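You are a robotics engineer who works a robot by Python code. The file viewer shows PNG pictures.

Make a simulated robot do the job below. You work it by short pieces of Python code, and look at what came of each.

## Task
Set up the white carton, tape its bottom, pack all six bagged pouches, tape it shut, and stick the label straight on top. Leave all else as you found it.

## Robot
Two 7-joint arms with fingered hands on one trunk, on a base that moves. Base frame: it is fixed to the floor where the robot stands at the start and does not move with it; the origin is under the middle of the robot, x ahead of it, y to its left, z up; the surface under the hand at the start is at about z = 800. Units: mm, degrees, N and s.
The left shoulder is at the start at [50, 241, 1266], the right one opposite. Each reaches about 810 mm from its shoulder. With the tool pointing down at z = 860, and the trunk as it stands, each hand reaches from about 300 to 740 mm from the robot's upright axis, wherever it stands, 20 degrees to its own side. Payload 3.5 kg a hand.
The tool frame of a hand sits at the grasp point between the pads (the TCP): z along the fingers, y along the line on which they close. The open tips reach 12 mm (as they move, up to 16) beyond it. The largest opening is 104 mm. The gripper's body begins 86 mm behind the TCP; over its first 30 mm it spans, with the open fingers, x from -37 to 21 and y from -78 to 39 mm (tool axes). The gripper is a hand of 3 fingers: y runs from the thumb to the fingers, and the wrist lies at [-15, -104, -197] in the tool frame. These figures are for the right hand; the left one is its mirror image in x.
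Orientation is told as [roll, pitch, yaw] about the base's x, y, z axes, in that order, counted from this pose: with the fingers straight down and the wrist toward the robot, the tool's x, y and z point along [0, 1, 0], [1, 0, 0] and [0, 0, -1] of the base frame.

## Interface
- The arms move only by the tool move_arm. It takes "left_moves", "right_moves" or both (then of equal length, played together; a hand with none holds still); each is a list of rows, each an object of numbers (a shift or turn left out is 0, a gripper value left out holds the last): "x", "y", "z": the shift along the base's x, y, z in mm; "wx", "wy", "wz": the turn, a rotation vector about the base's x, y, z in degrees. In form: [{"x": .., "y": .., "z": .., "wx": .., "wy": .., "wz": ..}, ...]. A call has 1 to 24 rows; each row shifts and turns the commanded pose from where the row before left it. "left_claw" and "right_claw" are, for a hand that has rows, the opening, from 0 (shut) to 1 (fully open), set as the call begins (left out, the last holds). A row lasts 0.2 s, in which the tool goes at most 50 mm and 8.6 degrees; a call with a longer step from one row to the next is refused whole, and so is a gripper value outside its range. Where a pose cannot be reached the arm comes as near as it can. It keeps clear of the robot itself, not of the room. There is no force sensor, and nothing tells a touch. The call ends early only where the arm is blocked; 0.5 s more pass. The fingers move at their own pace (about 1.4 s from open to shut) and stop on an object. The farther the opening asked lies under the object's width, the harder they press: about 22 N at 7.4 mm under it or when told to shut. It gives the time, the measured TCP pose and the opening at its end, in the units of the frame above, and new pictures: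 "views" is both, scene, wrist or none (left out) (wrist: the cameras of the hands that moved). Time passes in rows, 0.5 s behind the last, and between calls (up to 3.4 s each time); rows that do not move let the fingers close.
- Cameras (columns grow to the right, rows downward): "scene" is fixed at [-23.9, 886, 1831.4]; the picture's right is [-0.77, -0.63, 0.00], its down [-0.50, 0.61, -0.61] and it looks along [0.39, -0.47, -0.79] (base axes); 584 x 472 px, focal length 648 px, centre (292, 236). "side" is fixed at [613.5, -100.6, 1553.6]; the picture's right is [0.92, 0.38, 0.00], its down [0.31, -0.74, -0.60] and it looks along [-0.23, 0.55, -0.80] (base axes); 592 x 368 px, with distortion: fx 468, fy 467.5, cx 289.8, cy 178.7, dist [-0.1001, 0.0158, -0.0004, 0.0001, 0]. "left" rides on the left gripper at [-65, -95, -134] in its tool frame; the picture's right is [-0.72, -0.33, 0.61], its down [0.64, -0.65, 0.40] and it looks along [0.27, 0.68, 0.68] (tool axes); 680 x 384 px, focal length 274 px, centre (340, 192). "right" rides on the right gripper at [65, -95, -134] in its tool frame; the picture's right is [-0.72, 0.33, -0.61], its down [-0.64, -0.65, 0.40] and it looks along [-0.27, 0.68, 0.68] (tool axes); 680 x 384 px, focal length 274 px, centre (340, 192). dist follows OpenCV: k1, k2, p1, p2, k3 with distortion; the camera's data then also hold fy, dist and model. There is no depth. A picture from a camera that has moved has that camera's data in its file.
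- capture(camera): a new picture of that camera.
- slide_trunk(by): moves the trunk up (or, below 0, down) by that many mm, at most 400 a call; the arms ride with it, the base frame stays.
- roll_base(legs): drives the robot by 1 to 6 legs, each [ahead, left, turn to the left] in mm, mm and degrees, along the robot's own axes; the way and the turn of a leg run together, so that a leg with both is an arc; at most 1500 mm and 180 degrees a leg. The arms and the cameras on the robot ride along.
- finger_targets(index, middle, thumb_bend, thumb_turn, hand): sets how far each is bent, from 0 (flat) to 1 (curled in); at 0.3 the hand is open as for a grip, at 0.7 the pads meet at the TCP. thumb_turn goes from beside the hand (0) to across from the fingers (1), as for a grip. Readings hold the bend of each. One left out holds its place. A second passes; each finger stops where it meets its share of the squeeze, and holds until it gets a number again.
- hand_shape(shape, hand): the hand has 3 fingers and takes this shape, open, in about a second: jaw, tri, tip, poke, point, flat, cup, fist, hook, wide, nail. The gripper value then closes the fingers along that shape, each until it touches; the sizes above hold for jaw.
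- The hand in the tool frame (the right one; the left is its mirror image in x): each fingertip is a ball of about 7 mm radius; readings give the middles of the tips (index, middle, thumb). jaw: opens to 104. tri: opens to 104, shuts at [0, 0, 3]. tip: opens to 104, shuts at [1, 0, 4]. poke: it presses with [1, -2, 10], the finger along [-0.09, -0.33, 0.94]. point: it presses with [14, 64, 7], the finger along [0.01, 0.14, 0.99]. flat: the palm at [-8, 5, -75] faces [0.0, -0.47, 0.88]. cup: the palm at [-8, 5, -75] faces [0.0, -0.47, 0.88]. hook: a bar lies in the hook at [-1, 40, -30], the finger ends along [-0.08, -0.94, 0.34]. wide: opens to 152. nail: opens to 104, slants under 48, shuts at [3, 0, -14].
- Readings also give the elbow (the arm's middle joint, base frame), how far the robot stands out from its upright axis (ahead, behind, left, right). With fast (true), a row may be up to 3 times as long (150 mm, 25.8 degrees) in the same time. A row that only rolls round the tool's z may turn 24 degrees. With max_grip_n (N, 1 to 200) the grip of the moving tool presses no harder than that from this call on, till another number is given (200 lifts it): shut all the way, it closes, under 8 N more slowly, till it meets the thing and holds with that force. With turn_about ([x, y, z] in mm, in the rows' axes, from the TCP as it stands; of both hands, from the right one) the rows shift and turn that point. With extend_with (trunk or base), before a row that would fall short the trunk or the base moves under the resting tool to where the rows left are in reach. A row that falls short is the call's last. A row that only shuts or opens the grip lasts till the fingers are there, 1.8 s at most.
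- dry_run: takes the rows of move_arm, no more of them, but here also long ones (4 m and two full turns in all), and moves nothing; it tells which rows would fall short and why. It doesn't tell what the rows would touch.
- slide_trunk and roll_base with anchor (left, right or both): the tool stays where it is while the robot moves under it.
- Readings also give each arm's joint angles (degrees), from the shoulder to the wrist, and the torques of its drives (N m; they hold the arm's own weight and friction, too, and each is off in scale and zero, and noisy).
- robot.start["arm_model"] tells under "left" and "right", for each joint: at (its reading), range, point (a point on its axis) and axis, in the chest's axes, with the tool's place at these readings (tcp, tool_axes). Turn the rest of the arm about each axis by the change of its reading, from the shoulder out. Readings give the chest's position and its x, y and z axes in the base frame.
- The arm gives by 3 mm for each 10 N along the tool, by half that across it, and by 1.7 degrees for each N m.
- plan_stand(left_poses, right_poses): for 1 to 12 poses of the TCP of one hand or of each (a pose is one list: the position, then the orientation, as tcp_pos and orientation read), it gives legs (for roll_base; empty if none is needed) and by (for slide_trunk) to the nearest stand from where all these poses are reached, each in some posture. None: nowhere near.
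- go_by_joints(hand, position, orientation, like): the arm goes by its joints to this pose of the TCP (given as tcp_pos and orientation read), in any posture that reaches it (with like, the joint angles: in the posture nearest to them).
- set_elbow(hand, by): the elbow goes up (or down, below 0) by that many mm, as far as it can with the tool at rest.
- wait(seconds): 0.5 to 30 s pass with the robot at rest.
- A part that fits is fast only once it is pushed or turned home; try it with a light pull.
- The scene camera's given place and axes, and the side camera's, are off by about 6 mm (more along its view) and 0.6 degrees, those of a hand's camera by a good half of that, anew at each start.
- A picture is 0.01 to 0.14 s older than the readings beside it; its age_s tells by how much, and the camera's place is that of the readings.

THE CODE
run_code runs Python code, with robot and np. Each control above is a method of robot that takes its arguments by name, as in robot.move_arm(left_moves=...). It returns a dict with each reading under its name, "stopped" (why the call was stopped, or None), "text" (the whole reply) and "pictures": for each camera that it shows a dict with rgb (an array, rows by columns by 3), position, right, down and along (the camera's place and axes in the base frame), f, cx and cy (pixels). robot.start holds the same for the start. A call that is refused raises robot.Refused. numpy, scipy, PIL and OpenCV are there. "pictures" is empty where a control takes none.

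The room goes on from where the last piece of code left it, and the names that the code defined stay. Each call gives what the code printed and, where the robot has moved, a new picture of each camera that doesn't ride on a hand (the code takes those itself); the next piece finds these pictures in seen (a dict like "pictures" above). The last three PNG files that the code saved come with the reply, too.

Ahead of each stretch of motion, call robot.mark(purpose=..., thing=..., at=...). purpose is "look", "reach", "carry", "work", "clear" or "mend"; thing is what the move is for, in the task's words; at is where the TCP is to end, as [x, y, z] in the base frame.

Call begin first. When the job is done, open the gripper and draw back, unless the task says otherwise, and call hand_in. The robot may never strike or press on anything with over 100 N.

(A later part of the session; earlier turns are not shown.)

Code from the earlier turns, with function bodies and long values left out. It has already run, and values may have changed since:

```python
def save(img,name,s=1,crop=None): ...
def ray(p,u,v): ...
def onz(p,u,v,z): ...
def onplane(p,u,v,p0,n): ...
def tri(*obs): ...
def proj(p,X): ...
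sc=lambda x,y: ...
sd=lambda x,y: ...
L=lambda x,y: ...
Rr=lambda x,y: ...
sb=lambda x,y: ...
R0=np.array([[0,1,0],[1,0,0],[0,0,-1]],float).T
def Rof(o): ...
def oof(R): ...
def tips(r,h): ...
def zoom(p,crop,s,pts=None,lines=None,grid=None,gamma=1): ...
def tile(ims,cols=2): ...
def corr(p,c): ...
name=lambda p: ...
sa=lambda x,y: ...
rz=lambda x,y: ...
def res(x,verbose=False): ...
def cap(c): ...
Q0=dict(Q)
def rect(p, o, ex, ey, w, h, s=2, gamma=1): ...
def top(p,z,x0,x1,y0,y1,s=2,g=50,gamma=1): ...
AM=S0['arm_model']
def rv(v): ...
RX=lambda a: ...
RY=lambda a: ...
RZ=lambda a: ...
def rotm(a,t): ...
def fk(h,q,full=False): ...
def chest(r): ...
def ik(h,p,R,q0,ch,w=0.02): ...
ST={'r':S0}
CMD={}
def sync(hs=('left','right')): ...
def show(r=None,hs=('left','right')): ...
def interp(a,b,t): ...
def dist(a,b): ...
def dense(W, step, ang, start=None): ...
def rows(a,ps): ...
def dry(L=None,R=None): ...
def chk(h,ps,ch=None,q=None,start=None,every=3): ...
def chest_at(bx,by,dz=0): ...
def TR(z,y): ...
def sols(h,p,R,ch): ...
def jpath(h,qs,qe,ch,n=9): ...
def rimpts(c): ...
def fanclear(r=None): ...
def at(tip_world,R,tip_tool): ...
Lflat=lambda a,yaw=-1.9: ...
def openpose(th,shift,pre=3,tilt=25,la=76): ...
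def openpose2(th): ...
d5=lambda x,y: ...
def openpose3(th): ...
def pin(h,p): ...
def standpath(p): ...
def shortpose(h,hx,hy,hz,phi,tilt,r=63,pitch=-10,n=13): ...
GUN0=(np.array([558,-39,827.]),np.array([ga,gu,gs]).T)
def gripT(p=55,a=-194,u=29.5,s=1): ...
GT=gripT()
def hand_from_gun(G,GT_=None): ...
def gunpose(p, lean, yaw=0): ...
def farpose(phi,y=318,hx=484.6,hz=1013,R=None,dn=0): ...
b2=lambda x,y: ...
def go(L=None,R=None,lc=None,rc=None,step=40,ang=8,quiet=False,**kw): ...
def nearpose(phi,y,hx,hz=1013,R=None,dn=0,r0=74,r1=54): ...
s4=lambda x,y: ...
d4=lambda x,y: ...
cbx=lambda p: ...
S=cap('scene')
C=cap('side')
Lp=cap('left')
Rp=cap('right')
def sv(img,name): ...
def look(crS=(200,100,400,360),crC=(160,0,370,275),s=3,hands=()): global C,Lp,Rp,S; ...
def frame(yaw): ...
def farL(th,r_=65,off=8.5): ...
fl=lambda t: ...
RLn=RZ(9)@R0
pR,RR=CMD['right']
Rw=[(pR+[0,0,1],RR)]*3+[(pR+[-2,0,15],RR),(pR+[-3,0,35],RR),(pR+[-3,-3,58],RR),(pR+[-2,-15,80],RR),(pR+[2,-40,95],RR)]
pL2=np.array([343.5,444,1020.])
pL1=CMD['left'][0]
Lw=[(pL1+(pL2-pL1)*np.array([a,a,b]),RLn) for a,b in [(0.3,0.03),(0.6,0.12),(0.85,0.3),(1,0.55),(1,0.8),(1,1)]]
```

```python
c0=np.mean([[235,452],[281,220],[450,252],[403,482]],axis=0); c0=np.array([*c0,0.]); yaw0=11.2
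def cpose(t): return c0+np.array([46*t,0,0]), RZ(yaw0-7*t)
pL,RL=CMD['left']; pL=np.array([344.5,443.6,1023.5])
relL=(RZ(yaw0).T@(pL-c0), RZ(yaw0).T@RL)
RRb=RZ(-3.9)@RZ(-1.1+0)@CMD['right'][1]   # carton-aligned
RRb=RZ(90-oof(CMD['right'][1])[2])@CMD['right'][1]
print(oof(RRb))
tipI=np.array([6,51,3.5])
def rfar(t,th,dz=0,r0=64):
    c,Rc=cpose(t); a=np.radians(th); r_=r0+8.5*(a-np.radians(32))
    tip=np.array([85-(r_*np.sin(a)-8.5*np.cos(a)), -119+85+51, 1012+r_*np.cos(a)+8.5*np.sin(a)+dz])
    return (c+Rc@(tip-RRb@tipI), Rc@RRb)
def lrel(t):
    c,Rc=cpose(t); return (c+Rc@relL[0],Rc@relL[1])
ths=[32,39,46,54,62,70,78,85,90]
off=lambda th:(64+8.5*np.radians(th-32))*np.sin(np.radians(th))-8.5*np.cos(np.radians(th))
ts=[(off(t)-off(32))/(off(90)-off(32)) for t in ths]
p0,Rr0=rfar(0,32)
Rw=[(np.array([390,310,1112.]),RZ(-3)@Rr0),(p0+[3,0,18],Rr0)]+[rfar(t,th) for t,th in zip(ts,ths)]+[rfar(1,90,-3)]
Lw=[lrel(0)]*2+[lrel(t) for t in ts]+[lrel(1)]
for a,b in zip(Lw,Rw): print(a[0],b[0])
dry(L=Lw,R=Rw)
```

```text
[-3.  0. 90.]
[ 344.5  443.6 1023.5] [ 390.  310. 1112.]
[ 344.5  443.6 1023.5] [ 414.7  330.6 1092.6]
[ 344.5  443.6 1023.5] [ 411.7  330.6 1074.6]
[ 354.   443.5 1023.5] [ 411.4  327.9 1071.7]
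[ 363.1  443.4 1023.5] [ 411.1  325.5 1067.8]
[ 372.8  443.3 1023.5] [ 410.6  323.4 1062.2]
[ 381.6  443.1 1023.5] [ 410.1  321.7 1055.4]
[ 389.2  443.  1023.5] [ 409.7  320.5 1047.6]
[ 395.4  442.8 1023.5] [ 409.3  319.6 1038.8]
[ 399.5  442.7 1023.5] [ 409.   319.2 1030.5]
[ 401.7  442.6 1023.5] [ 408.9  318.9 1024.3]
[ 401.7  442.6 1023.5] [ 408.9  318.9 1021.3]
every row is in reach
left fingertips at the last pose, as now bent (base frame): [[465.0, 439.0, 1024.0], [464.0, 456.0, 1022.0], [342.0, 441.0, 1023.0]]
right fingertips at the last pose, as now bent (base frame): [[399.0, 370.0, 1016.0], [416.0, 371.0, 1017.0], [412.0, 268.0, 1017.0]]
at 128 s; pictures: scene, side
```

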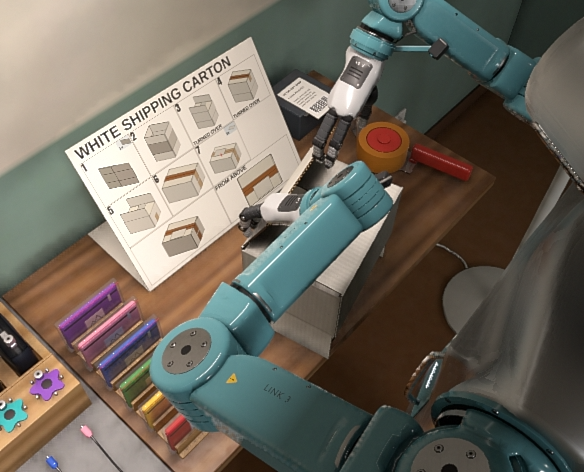

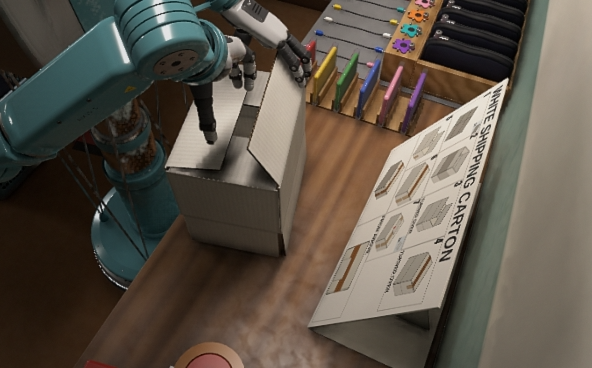

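```python
robot.mark(purpose='mend',thing='far bottom long flap of the carton',at=[float(x) for x in Rw[-1][0]])
go(L=Lw[:6],R=Rw[:6],lc=0.66)
print(tips(ST['r'],'left'),tips(ST['r'],'right'))
look(hands=('left','right'))
```

```text
t 130.1 stopped: None base [-84.1, 471.3, 0.2] chest [-65.7, 472.4, 1329.4]
  left [ 371.1  443.1 1026.5] [0.1, 0.1, 5.6] gap 98.4 bend [0.32, 0.31, 0.34, 0.97] err [-1.7 -0.2  3. ] [0.1 0.1 0.1] 
    q [67.2, 7.6, -82.5, 98.7, 28.1, -97.8, 88.2] tq [12.03, 0.33, 5.17, 1.49, -0.88, 0.09, -0.05] elb [230.5, 725.6, 1200.3]
  right [ 410.3  325.  1063.1] [-2.9, -0.4, 97.6] gap 90.7 bend [0.35, 0.36, 0.35, 0.99] err [-0.3  1.6  0.9] [ 0.4  0.2 -0.1] 
    q [54.0, 26.2, -34.9, 80.8, 80.5, -94.0, -62.3] tq [11.31, 2.4, 2.43, 2.1, -0.04, -0.6, 0.11] elb [184.8, 112.0, 1174.2]
[[ 430.2  442.7 1024.8]
 [ 428.5  459.8 1022.9]
 [ 311.6  437.8 1024.6]] [[ 398.3  376.8 1059. ]
 [ 414.6  377.5 1059.6]
 [ 419.7  274.2 1059.5]]
at 130 s; pictures: scene, side, a.png, b.png, c.png
```

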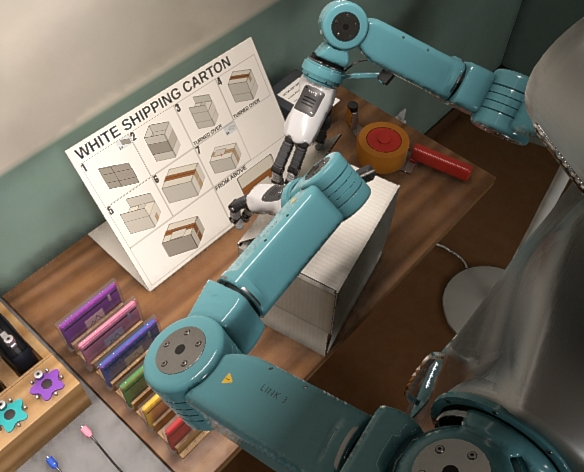

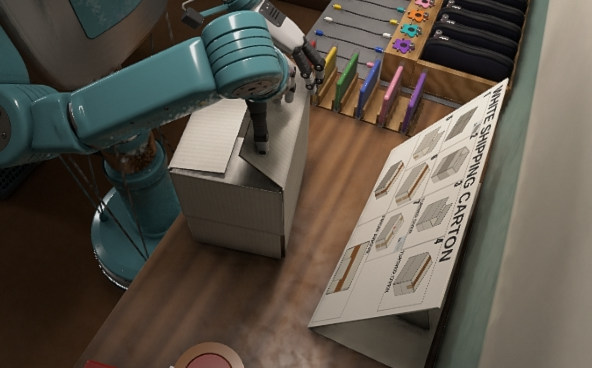

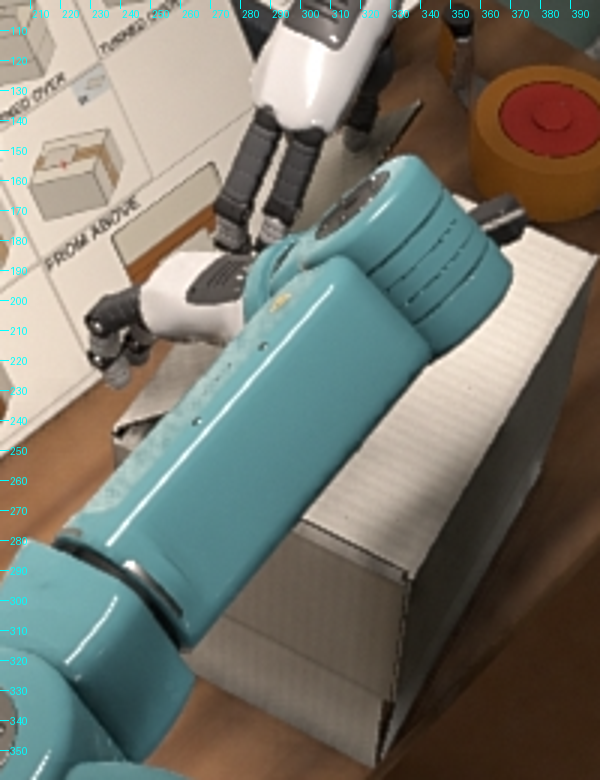

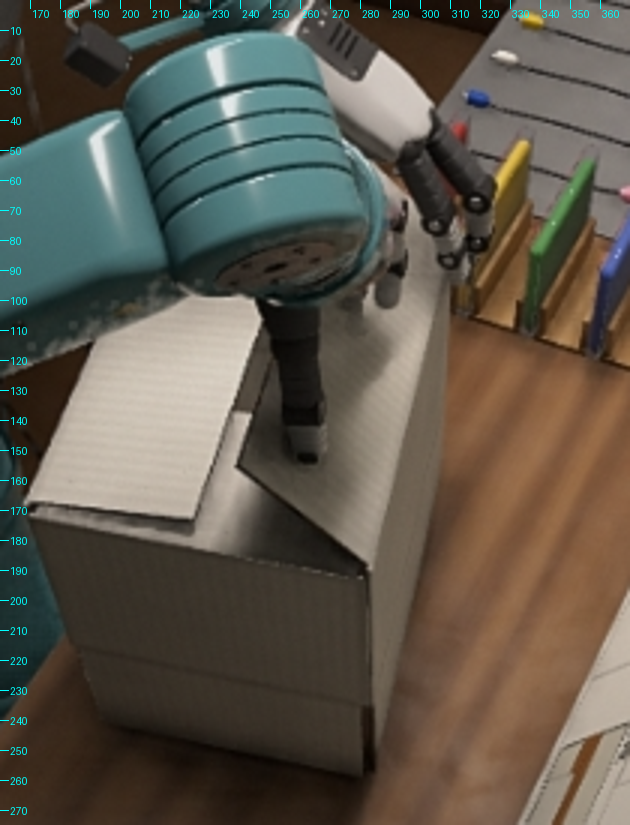

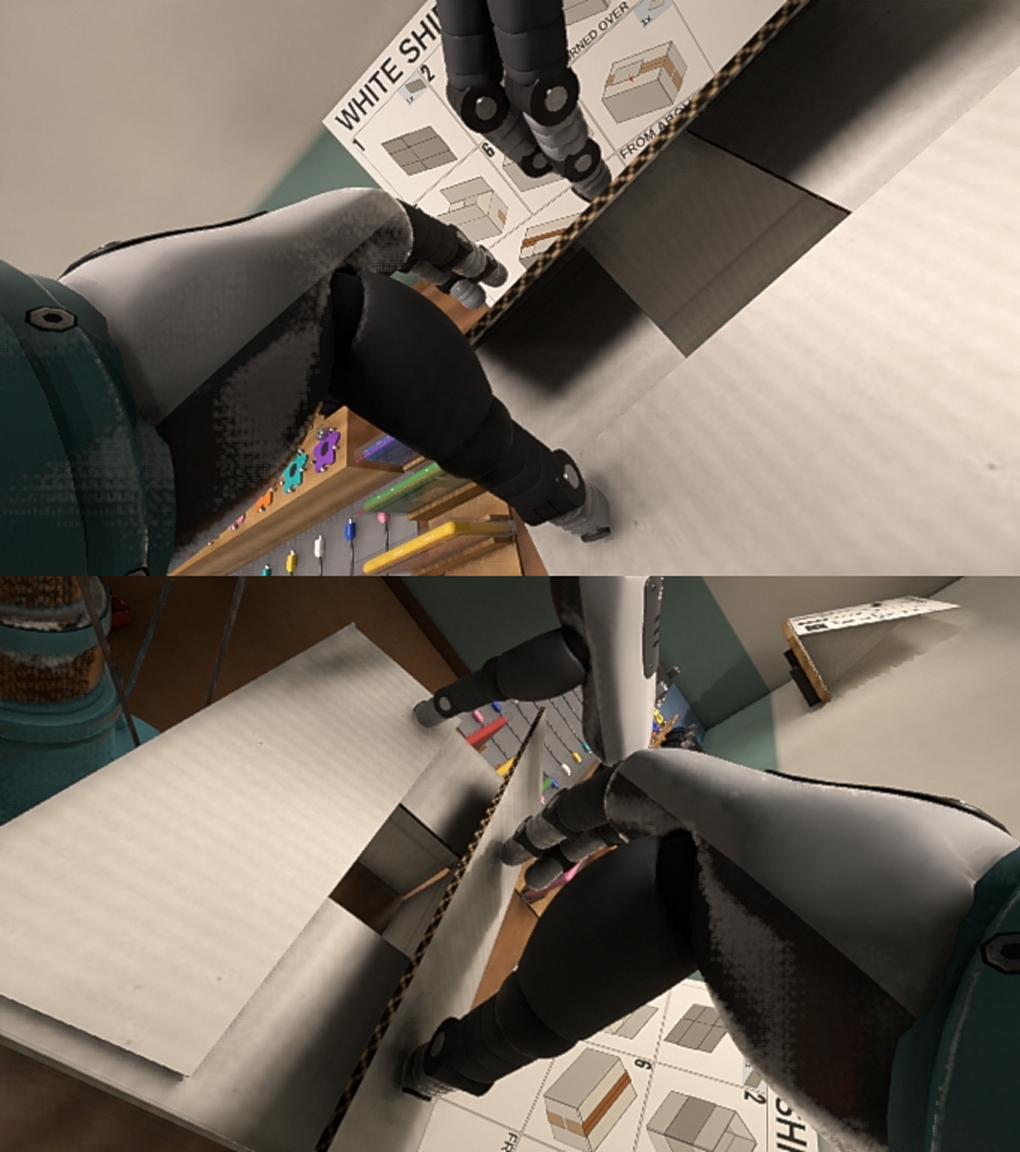

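```python
P={}
for n,p,uv,z in [('nl',S,(336,292),1013),('nr',C,(169.5,168),1013),('nr2',S,(399,185.5),1013),('fr',C,(283,188),1013),('fl',S,(237.5,244),1010),('far top r',C,(239,155),1062)]:
    P[n]=onz(p,*uv,z);print(n,P[n])
c1=(P['nl']+P['nr']+P['fr']+P['fl'])/4; c1[2]=0
v=(P['nl']-P['nr'])+(P['fl']-P['fr']); yaw1=np.degrees(np.arctan2(-v[0],v[1])); print(c1,yaw1)
Rc=RZ(yaw1)
for h in ('left','right'): print(h,(tips(ST['r'],h)-c1)@Rc)
```

```text
nl [ 242.   453.3 1013. ]
nr [ 287.5  220.8 1013. ]
nr2 [ 287.3  220.6 1013. ]
fr [ 456.7  251.  1013. ]
fl [ 413.3  480.7 1010. ]
far top r [ 393.6  247.3 1062. ]
[349.9 351.4   0. ] 10.888463480315869
left [[  96.1   74.4 1024.8]
 [  97.7   91.5 1022.9]
 [ -21.3   92.  1024.6]]
right [[  52.3   15.8 1059. ]
 [  68.5   13.3 1059.6]
 [  53.9  -89.  1059.5]]
at 130 s; pictures: none, as the robot has not moved
```

```python
def rfar2(th,dz=0,r0=57):
    a=np.radians(th); r_=r0+8.5*(a-np.radians(44))
    tip=np.array([85.5-(r_*np.sin(a)-8.5*np.cos(a)), 15, 1012+r_*np.cos(a)+8.5*np.sin(a)+dz])
    return (c1+Rc@(tip-RRb@tipI), Rc@RRb)
def lloc(x,y,z,yw=None): return (c1+Rc@np.array([x,y,z]), RZ(yaw1 if yw is None else yw)@R0)
Rw=[rfar2(t) for t in (53,62,72,82,90)]+[rfar2(90,-1.5)]
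Lw=[lloc(38,86,1024.5,7),lloc(38,86,1025,9),lloc(36,86,1025.5),lloc(32,86,1026),lloc(26,86,1026),lloc(20,86,1026)]
robot.mark(purpose='work',thing='bottom long flaps of the carton',at=[float(x) for x in Rw[-1][0]])
ok=go(L=Lw,R=Rw,quiet=True)
if ok: go(L=[lloc(12,86,1026),lloc(5,86,1026),lloc(0,86,1026),lloc(0,86,1025),lloc(0,86,1020)],lc=0.33)
show()
for h in ('left','right'): print(h,(tips(ST['r'],h)-c1)@Rc)
look(hands=('left','right'))
```

```text
t 133.6 stopped: None base [-84.1, 471.2, 0.2] chest [-65.5, 472.2, 1329.2]
  left [ 333.8  435.  1023.7] [-0.2, -0.5, 11.2] gap 42.2 bend [0.54, 0.55, 0.56, 1.0] err [ 0.2 -0.9  3.7] [-0.1 -0.5  0.3] 
    q [64.9, 4.5, -84.0, 102.9, 25.6, -106.7, 97.1] tq [7.87, -0.9, 3.18, 1.66, 0.47, 0.12, -0.12] elb [223.9, 709.9, 1189.0]
t 133.6 stopped: None base [-84.1, 471.2, 0.2] chest [-65.5, 472.2, 1329.2]
  left [ 333.8  435.  1023.7] [-0.2, -0.5, 11.2] gap 42.2 bend [0.54, 0.55, 0.56, 1.0] err [ 0.2 -0.9  3.7] [-0.1 -0.5  0.3] 
    q [64.9, 4.5, -84.0, 102.9, 25.6, -106.7, 97.1] tq [7.87, -0.9, 3.18, 1.66, 0.47, 0.12, -0.12] elb [223.9, 709.9, 1189.0]
  right [ 384.   321.9 1023.7] [-3.2, -0.6, 100.6] gap 87.5 bend [0.36, 0.36, 0.37, 0.98] err [0.3 0.6 0.9] [ 0.6 -0.1 -0.3] 
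    q [47.1, 28.7, -35.1, 85.5, 80.4, -91.5, -65.7] tq [10.21, 1.67, 1.81, 2.35, -0.07, -0.46, 0.0] elb [165.4, 101.8, 1153.1]
left [[  27.8   79.2 1021.3]
 [  28.    96.3 1020.9]
 [ -23.4   85.4 1021.6]]
right [[  22.7   16.1 1019.8]
 [  38.5   16.6 1020.7]
 [  27.6  -87.3 1020. ]]
at 134 s; pictures: scene, side, a.png, b.png, c.png
```

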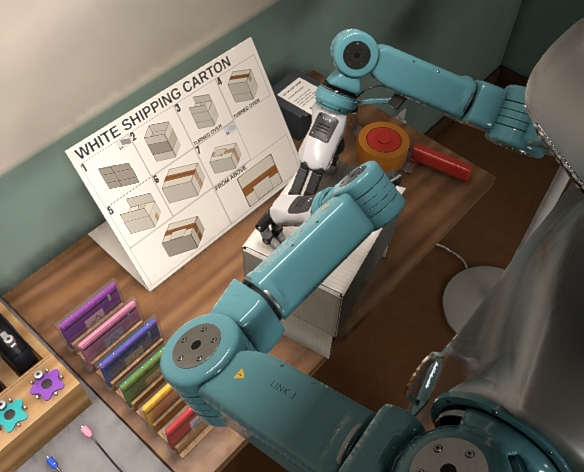

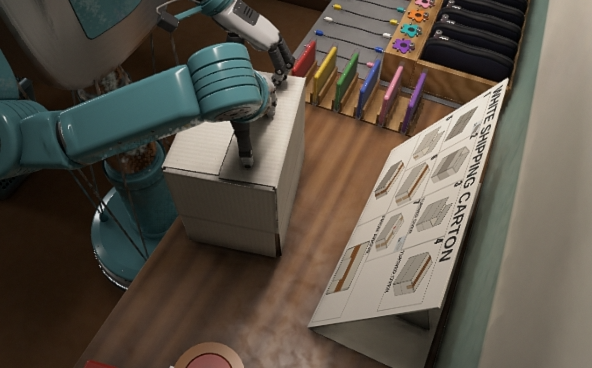

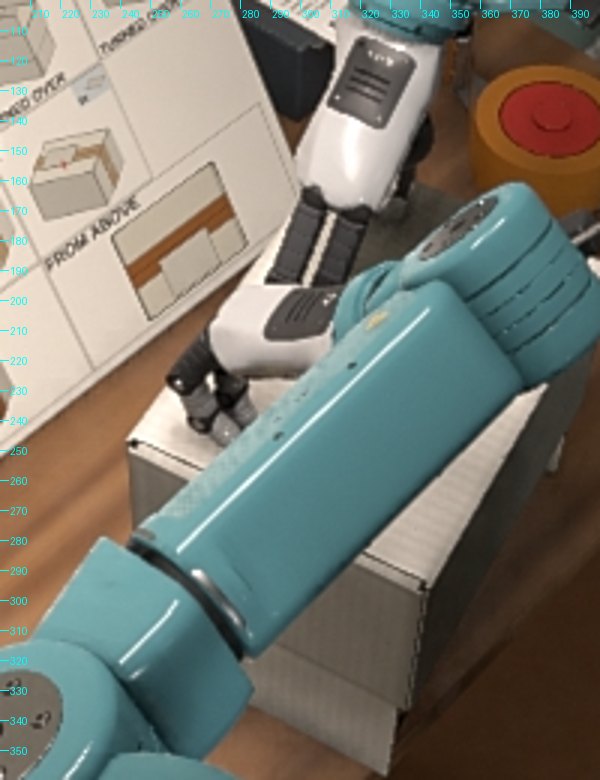

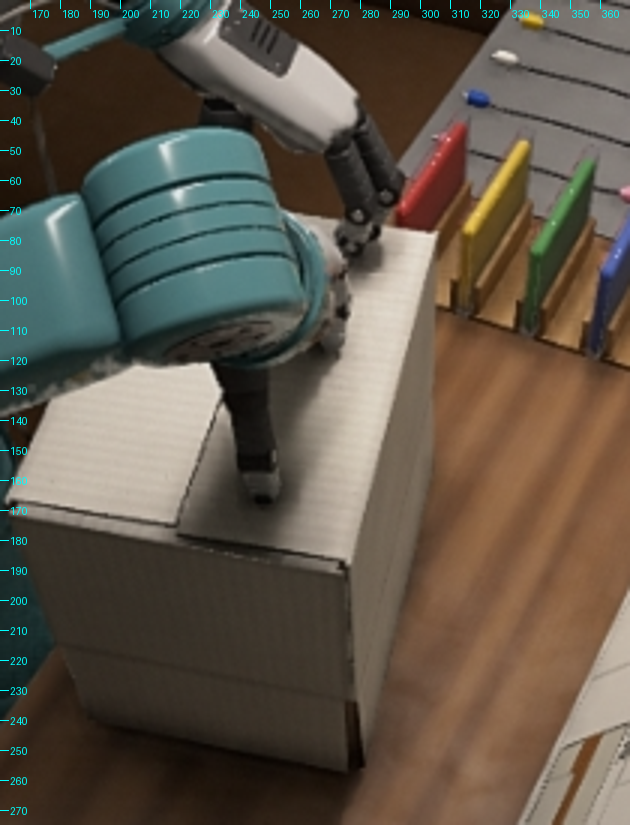

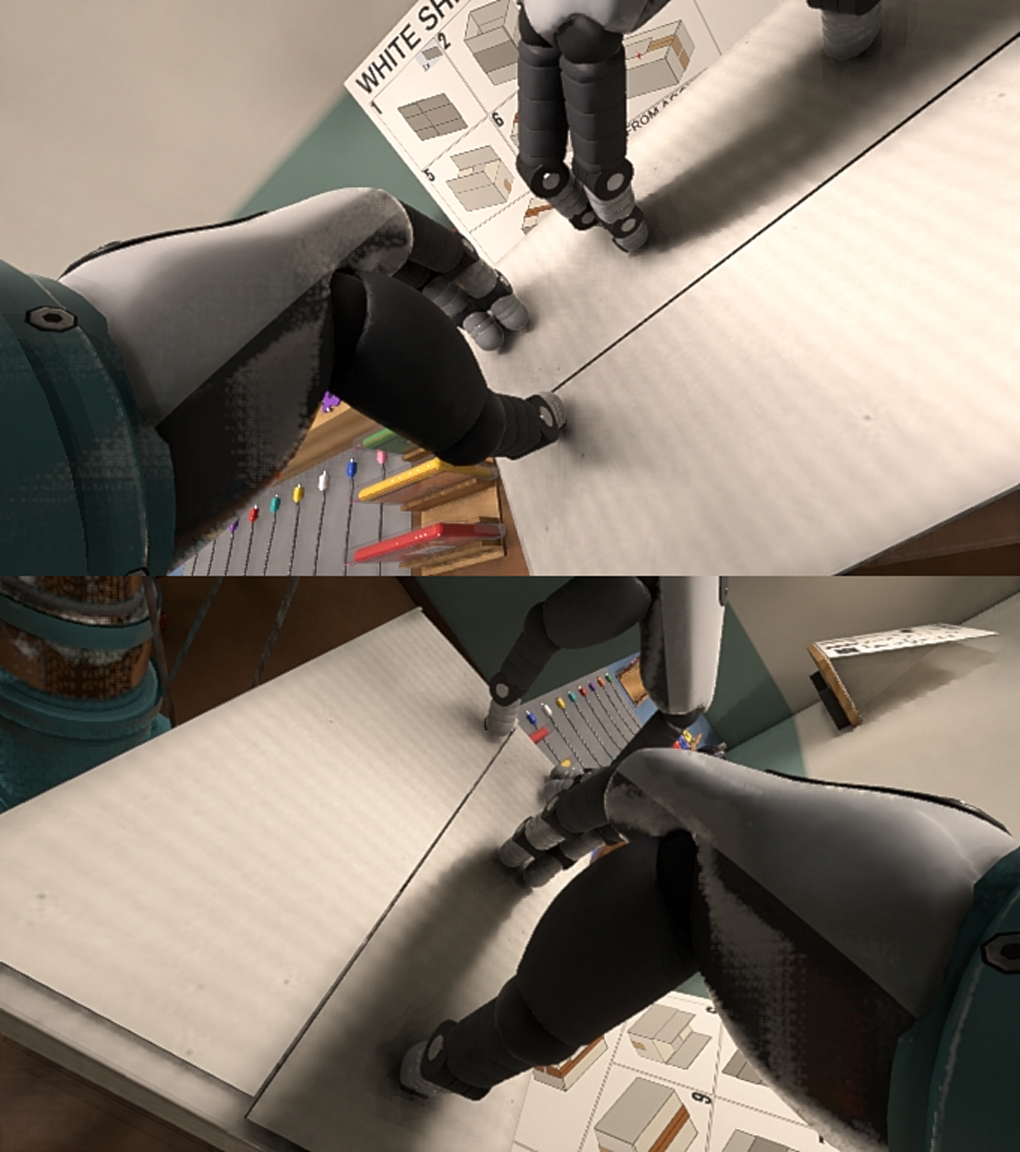

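```python
print(GUN0,GT)
save(zoom(Q0['scene'] if 'scene' in Q0 else S,(345,95,485,195),7,grid=10,gamma=0.8),'a.png')
save(zoom(S,(345,95,485,195),7,grid=10,gamma=0.8),'b.png')
save(zoom(C,(60,310,280,368),5,grid=10,gamma=0.8),'c.png')
```

```text
(array([558., -39., 827.]), array([[ 1. , -0.1,  0. ],
       [ 0.1,  1. ,  0. ],
       [ 0. ,  0. ,  1. ]])) (array([-194. ,   29.5,    1. ]), array([[ 0.6,  0. ,  0.8],
       [ 0. , -1. ,  0. ],
       [ 0.8,  0. , -0.6]]))
at 134 s; pictures: a.png, b.png, c.png
```

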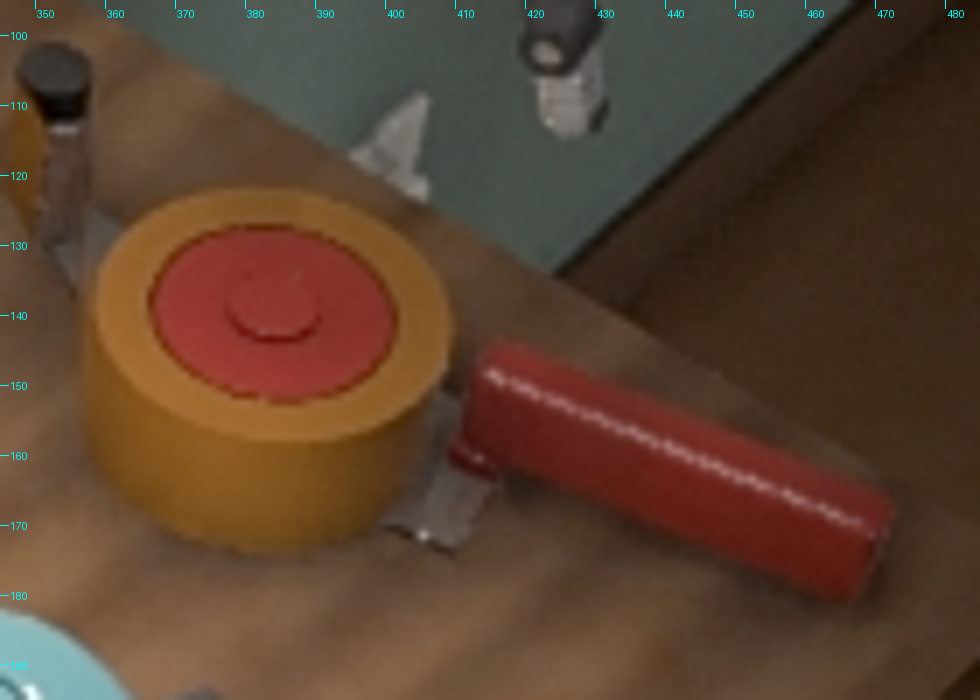

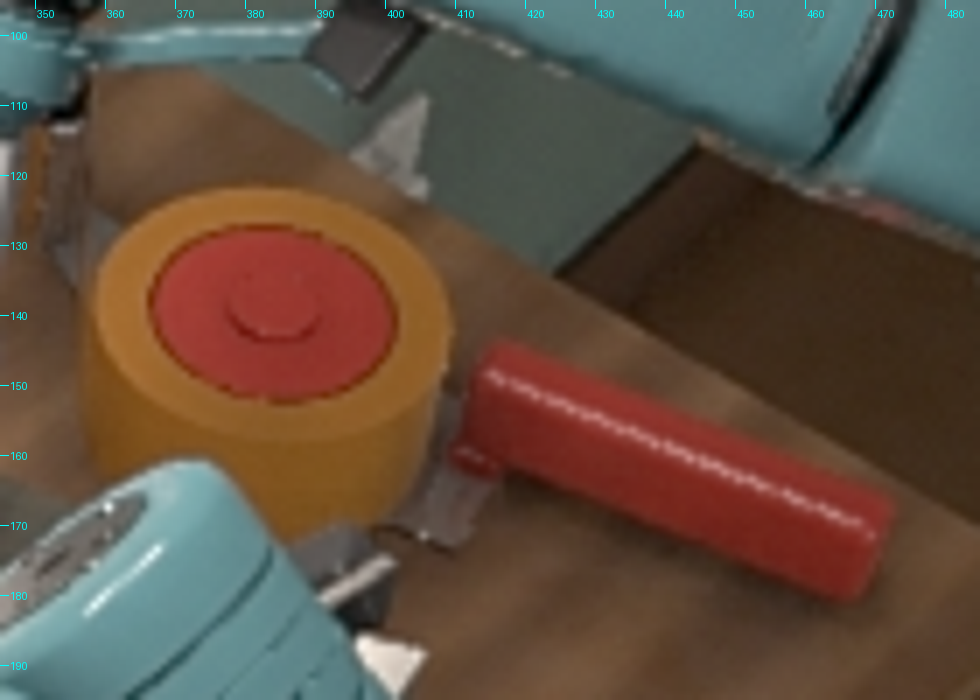

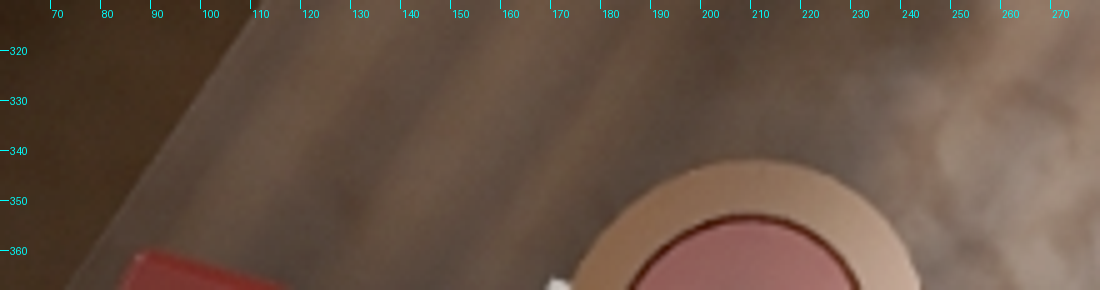

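```python
print(Q0.keys())
save(zoom(Q0['right'],(0,0,680,384),2,grid=50,gamma=0.8),'a.png')
save(zoom(Q0['scene'],(330,90,385,150),14,grid=5,gamma=0.7),'b.png')
print(robot.start['right_tcp_pos'],robot.start['right_orientation'])
```

```text
dict_keys(['scene', 'side', 'left', 'right'])
[407.2, 41.5, 1022.6] [0.0, 0.0, 0.0]
at 134 s; pictures: a.png, b.png
```

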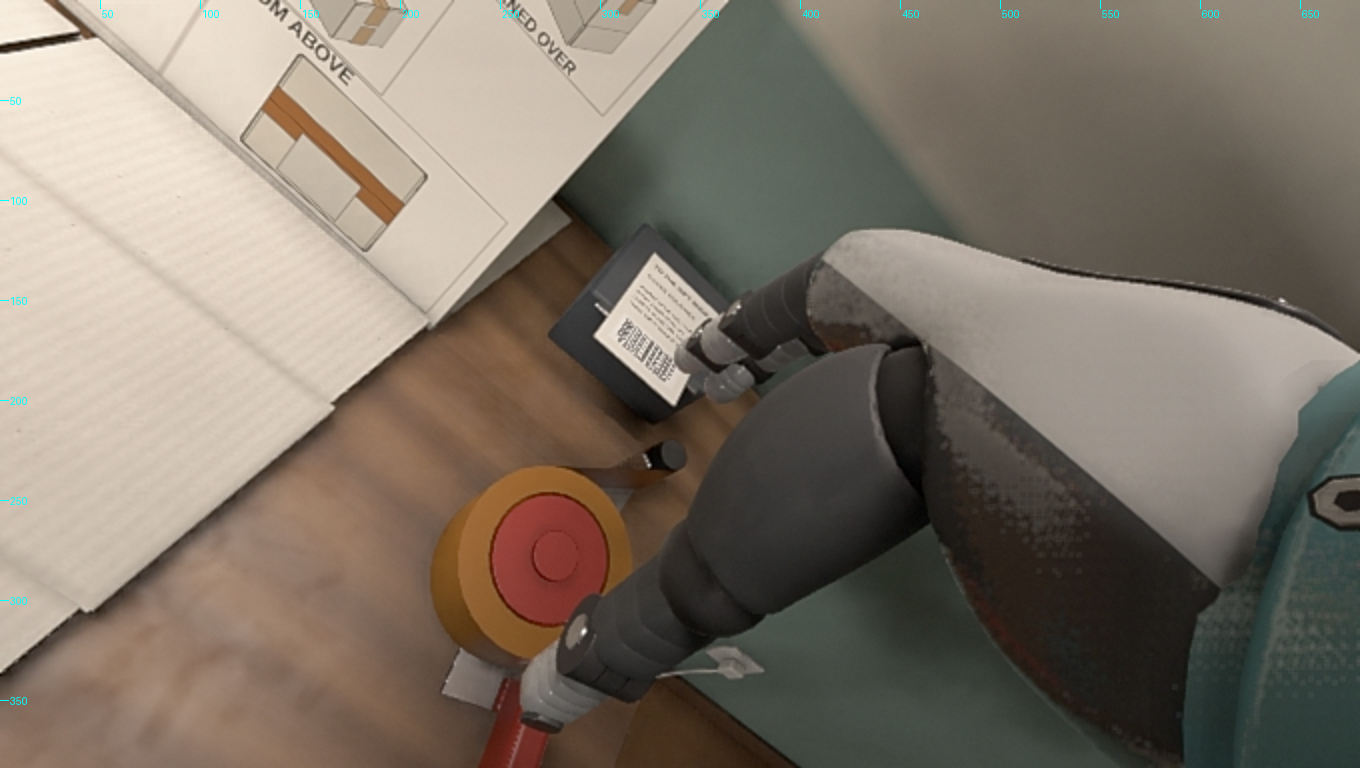

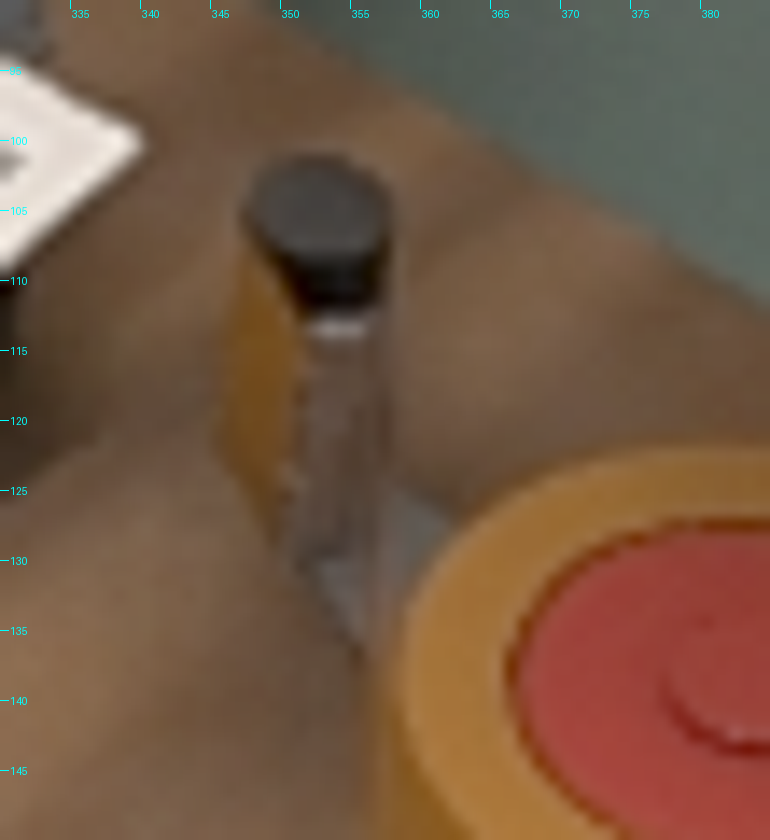

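```python
P={}
for n,p,uv,z in [('nl',S,(341,294.5),1013),('nr',C,(163,166.5),1013),('fr',C,(275,187),1013),('fl',C,(305,77),1013),('fl2',S,(243,247),1013),('seam r',C,(219,176.5),1014)]:
    P[n]=onz(p,*uv,z);print(n,P[n])
for nm,p,pts in [('L',Lp,[(553/1.5,390/1.5),(1019/1.5,34/1.5)]),('R',Rp,[(250/1.5,(1110-576)/1.5),(513/1.5,(732-576)/1.5)])]:
    print(nm,[onz(p,*uv,1014) for uv in pts])
c1=(P['nl']+P['nr']+P['fr']+P['fl'])/4; c1[2]=0
v=(P['nl']-P['nr'])+(P['fl']-P['fr']); yaw1=np.degrees(np.arctan2(-v[0],v[1])); print(c1,yaw1)
Rc=RZ(yaw1)
GT=gripT(p=55,a=-188,s=3)
gp=hand_from_gun(GUN0); print(gp[0],oof(gp[1]))
path_in=[(np.array([392,290,1075.]),Rof([-3,0,95])),(np.array([400,160,1085.]),Rof([0,0,45])),(np.array([395,40,1030.]),Rof([15,0,-20])),(gp[0]+[-10,5,90],Rof([45,0,-70])),(gp[0]+[0,0,35],gp[1]),gp]
q=chk('right',path_in,every=2)
print(AM['right']['range'])
def G(y,z,lean,x=0): return hand_from_gun(gunpose(c1+Rc@np.array([x,y,z]),lean,yaw1))
tape=[G(-133,968,-15),G(-133,1014,-15),G(-119,1027,-10),G(0,1027,0),G(60,1027,0),G(119,1027,15),G(133,1014,40),G(133,968,40),G(133,968,15)]
c,A=chest(ST['r'])
for d in ([0,0,0],[-80,0,0],[-80,100,0],[-80,100,80],[-120,150,100]):
    print('shift',d)
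    q=np.array([47,29,-35,85,80,-91,-65.])
    for p,R in tape:
        q,e=ik('right',p,R,q,(c+d,A)); print('  ',p.round(),oof(R).round(),q.round(),'e%.1f'%e)
```

```text
nl [ 233.7  452.  1013. ]
nr [ 277.   219.5 1013. ]
fr [ 445.5  248.3 1013. ]
fl [ 400.9  482.8 1013. ]
fl2 [ 401.4  481.  1013. ]
seam r [ 363.3  234.  1014. ]
L [array([ 325.4,  428.1, 1014. ]), array([ 361.6,  244.2, 1014. ])]
R [array([ 361.9,  235.5, 1014. ]), array([ 319.4,  449.7, 1014. ])]
[339.3 350.7   0. ] 10.65344793064083
[367.7 -37.6 830. ] [ 55.    0.  -81.5]
r 0 [ 388.  306. 1049.] [ 52.  34. -40.  87.  86. -89. -62.] e0.0 elb [ 167.   79. 1175.]
r 2 [ 394.  258. 1078.] [ 55.  46. -43.  92.  91. -80. -49.] e0.0 elb [ 145.   30. 1207.]
r 4 [ 398.  192. 1082.] [ 50.  58. -41.  99.  87. -70. -30.] e0.0 elb [ 101.  -13. 1224.]
r 6 [ 399.  136. 1074.] [ 43.  67. -39. 102.  81. -59.  -7.] e0.0 elb [  58.  -39. 1241.]
r 8 [ 397.   88. 1052.] [ 34.  75. -38. 104.  71. -48.  22.] e0.0 elb [  25.  -54. 1257.]
r 10 [ 395.   40. 1030.] [ 26.  78. -36. 104.  57. -46.  56.] e0.0 elb [   9.  -60. 1264.]
r 12 [376.   4. 975.] [ -6.  76. -18. 105.  20. -34. 108.] e0.0 elb [ -30.  -59. 1246.]
r 14 [358. -33. 920.] [-17.  47.   3.  99.  -1. -37. 119.] e0.0 elb [ -88.   11. 1126.]
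r 16 [368. -38. 865.] [ -8.  20.  14.  84. -23. -24. 118.] e0.0 elb [ -71.  123. 1047.]
r 17 [368. -38. 830.] [ -4.  15.  19.  74. -28. -15. 116.] e0.0 elb [ -52.  146. 1038.]
[[-66.0, 170.0], [-23.0, 147.0], [-147.0, 147.0], [2.0, 144.0], [-164.0, 164.0], [-115.0, 115.0], [-172.0, 172.0]]
shift [0, 0, 0]
   [ 375.  144. 1142.] [-35. -15. 101.] [ 24.  49.   7.  96. 104. -88. -93.] e0.0
   [ 375.  144. 1188.] [-35. -15. 101.] [ 30.  55.   2.  97. 110. -86. -88.] e0.0
   [ 370.  173. 1207.] [-35. -10. 101.] [ 34.  58.  -4. 105. 108. -82. -81.] e0.0
   [ 342.  321. 1215.] [-35.   0. 101.] [ 52.  45. -25. 126.  84. -83. -50.] e0.0
   [ 331.  380. 1215.] [-35.   0. 101.] [ 58.  39. -35. 129.  76. -82. -40.] e0.0
   [ 311.  487. 1216.] [-35.  15. 101.] [ 80.  18. -61. 122.  65. -90. -21.] e0.0
   [ 294.  577. 1177.] [-35.  40. 101.] [ 99. -10. -86.  97.  69. -93. -17.] e0.0
   [ 294.  577. 1131.] [-35.  40. 101.] [ 98. -10. -94.  97.  67. -86. -13.] e0.0
   [ 308.  501. 1157.] [-35.  15. 101.] [ 91.  21. -84. 123.  62. -70. -11.] e0.0
shift [-80, 0, 0]
   [ 375.  144. 1142.] [-35. -15. 101.] [  45.   45.  -11.   74.  102.  -88. -101.] e0.0
   [ 375.  144. 1188.] [-35. -15. 101.] [ 52.  49. -16.  75. 106. -88. -96.] e0.0
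   [ 370.  173. 1207.] [-35. -10. 101.] [ 55.  50. -21.  84. 104. -84. -89.] e0.0
   [ 342.  321. 1215.] [-35.   0. 101.] [ 61.  41. -34. 107.  84. -79. -61.] e0.0
   [ 331.  380. 1215.] [-35.   0. 101.] [ 65.  35. -41. 110.  78. -77. -52.] e0.0
   [ 311.  487. 1216.] [-35.  15. 101.] [ 80.  16. -60. 105.  66. -85. -37.] e0.0
   [ 294.  577. 1177.] [-35.  40. 101.] [ 95. -10. -83.  82.  64. -90. -33.] e0.0
   [ 294.  577. 1131.] [-35.  40. 101.] [ 93.  -9. -90.  82.  63. -84. -30.] e0.0
   [ 308.  501. 1157.] [-35.  15. 101.] [ 86.  20. -78. 106.  66. -68. -30.] e0.0
shift [-80, 100, 0]
   [ 375.  144. 1142.] [-35. -15. 101.] [  58.   50.  -18.   47.  106.  -98. -118.] e0.0
   [ 375.  144. 1188.] [-35. -15. 101.] [  65.   53.  -26.   48.  112.  -98. -114.] e0.0
   [ 370.  173. 1207.] [-35. -10. 101.] [  63.   58.  -30.   64.  114.  -91. -106.] e0.0
   [ 342.  321. 1215.] [-35.   0. 101.] [ 61.  56. -35. 101. 100. -76. -76.] e0.0
   [ 331.  380. 1215.] [-35.   0. 101.] [ 63.  52. -39. 108.  94. -73. -65.] e0.0
   [ 311.  487. 1216.] [-35.  15. 101.] [ 78.  34. -56. 114.  75. -82. -44.] e0.0
   [ 294.  577. 1177.] [-35.  40. 101.] [ 94.   9. -82. 103.  66. -91. -31.] e0.0
   [ 294.  577. 1131.] [-35.  40. 101.] [ 93.  10. -90. 103.  63. -85. -28.] e0.0
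   [ 308.  501. 1157.] [-35.  15. 101.] [ 86.  39. -78. 116.  72. -65. -38.] e0.0
shift [-80, 100, 80]
   [ 375.  144. 1142.] [-35. -15. 101.] [  54.   46.  -17.   38.  103.  -95. -130.] e0.1
   [ 375.  144. 1188.] [-35. -15. 101.] [  56.   50.  -22.   44.  108.  -95. -123.] e0.0
   [ 370.  173. 1207.] [-35. -10. 101.] [  51.   55.  -23.   63.  110.  -87. -113.] e0.0
   [ 342.  321. 1215.] [-35.   0. 101.] [ 45.  54. -28. 102.  93. -72. -82.] e0.0
   [ 331.  380. 1215.] [-35.   0. 101.] [ 47.  49. -33. 109.  86. -70. -72.] e0.0
   [ 311.  487. 1216.] [-35.  15. 101.] [ 61.  32. -51. 116.  62. -82. -49.] e0.0
   [ 294.  577. 1177.] [-35.  40. 101.] [ 76.   9. -79. 103.  49. -93. -35.] e0.0
   [ 294.  577. 1131.] [-35.  40. 101.] [ 75.  10. -87. 101.  47. -86. -32.] e0.0
   [ 308.  501. 1157.] [-35.  15. 101.] [ 69.  38. -73. 115.  60. -64. -41.] e0.0
shift [-120, 150, 100]
   [ 375.  144. 1142.] [-35. -15. 101.] [  68.   41.  -17.   11.   91.  -92. -146.] e30.7
   [ 375.  144. 1188.] [-35. -15. 101.] [  74.   42.  -19.   11.   90.  -96. -142.] e25.1
   [ 370.  173. 1207.] [-35. -10. 101.] [  77.   40.  -24.   12.   90.  -98. -140.] e2.9
   [ 342.  321. 1215.] [-35.   0. 101.] [ 46.  48. -23.  85.  92. -79. -96.] e0.0
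   [ 331.  380. 1215.] [-35.   0. 101.] [ 46.  46. -27.  95.  88. -75. -86.] e0.0
   [ 311.  487. 1216.] [-35.  15. 101.] [ 55.  35. -43. 108.  64. -81. -63.] e0.0
   [ 294.  577. 1177.] [-35.  40. 101.] [ 68.  15. -70. 101.  44. -92. -48.] e0.0
   [ 294.  577. 1131.] [-35.  40. 101.] [ 66.  17. -77.  99.  41. -85. -46.] e0.0
   [ 308.  501. 1157.] [-35.  15. 101.] [ 58.  39. -60. 106.  63. -65. -59.] e0.0
at 134 s; pictures: none, as the robot has not moved
```

```python
c1=np.array([340,350.7,0]); yaw1=11.1; Rc=RZ(yaw1)
path_in=[(np.array([390,300,1062.]),Rof([-3,0,95])),(np.array([400,160,1080.]),Rof([0,0,45])),(np.array([395,40,1025.]),Rof([18,0,-20])),(gp[0]+[-5,5,100],Rof([45,0,-68])),(gp[0]+[0,0,48],gp[1])]
dry(R=path_in)
```

```text
every row is in reach
right fingertips at the last pose, as now bent (base frame): [[381.0, -88.0, 879.0], [372.0, -89.0, 866.0], [362.0, 15.0, 875.0]]
at 134 s; pictures: scene, side
```

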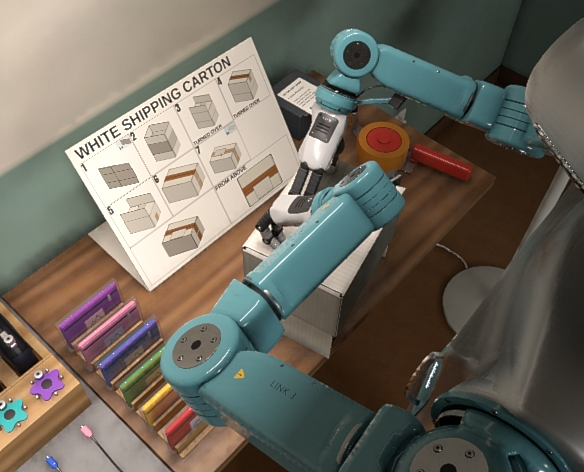

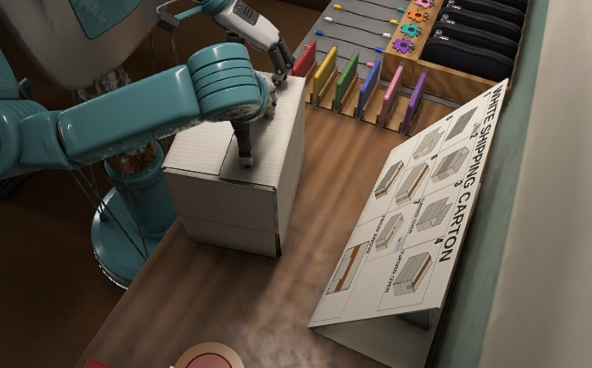

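```python
robot.mark(purpose='reach',thing='tape gun',at=[float(x) for x in gp[0]])
go(R=path_in[:3],rc=0.55,step=45,ang=8.4)
Rp1=cap('right'); print('fan',fanclear())
if not ST['r']['stopped'] and fanclear()>90:
    go(R=path_in[3:],step=45,ang=8.4); print('fan',fanclear())
show()
Rp=cap('right');S=cap('scene');C=cap('side')
save(zoom(Rp1,(0,0,680,384),2,grid=50,gamma=0.8),'a.png')
save(zoom(Rp,(0,0,680,384),2,grid=50,gamma=0.8),'b.png')
save(zoom(S,(330,60,520,220),5,grid=10,gamma=0.8),'c.png')
```

```text
t 137.3 stopped: None base [-84.1, 471.2, 0.2] chest [-65.6, 472.2, 1329.5]
  right [ 394.4   41.  1023.2] [18.4, -0.4, -20.1] gap 56.0 bend [0.48, 0.48, 0.48, 1.0] err [-0.6  1.  -1.8] [ 0.2 -0.5 -0.1] 
    q [6.9, 49.0, 7.2, 103.2, 48.6, -67.0, 31.9] tq [7.23, 9.11, 3.94, 3.48, -0.09, 0.63, 0.05] elb [-3.3, 1.2, 1136.2]
fan 208
t 139.6 stopped: None base [-84.1, 471.2, 0.2] chest [-65.9, 472.2, 1328.4]
  right [368.9 -34.4 876.1] [55.1, -0.3, -81.6] gap 56.1 bend [0.48, 0.48, 0.48, 1.0] err [ 1.2  3.2 -1.9] [-0.3 -0.1 -0.1] 
    q [-1.4, 3.3, 33.3, 86.8, 3.2, -22.1, 69.2] tq [5.53, 3.17, 0.06, 5.67, -0.06, 0.71, -0.04] elb [-42.9, 199.5, 1027.1]
fan 205
t 139.6 stopped: None base [-84.1, 471.2, 0.2] chest [-65.9, 472.2, 1328.4]
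  left [ 334.   435.4 1024.7] [-0.2, -0.5, 11.1] gap 47.1 bend [0.53, 0.51, 0.53, 1.0] err [ 0.4 -0.5  4.7] [-0.1 -0.5  0.2] 
    q [65.0, 4.5, -83.9, 103.0, 25.7, -106.8, 97.1] tq [7.52, -0.72, 2.94, 1.51, 0.73, 0.27, -0.16] elb [221.7, 709.5, 1186.8]
  right [368.9 -34.4 876.1] [55.1, -0.3, -81.6] gap 56.1 bend [0.48, 0.48, 0.48, 1.0] err [ 1.2  3.2 -1.9] [-0.3 -0.1 -0.1] 
    q [-1.4, 3.3, 33.3, 86.8, 3.2, -22.1, 69.2] tq [5.53, 3.17, 0.06, 5.67, -0.06, 0.71, -0.04] elb [-42.9, 199.5, 1027.1]
at 140 s; pictures: scene, side, a.png, b.png, c.png
```

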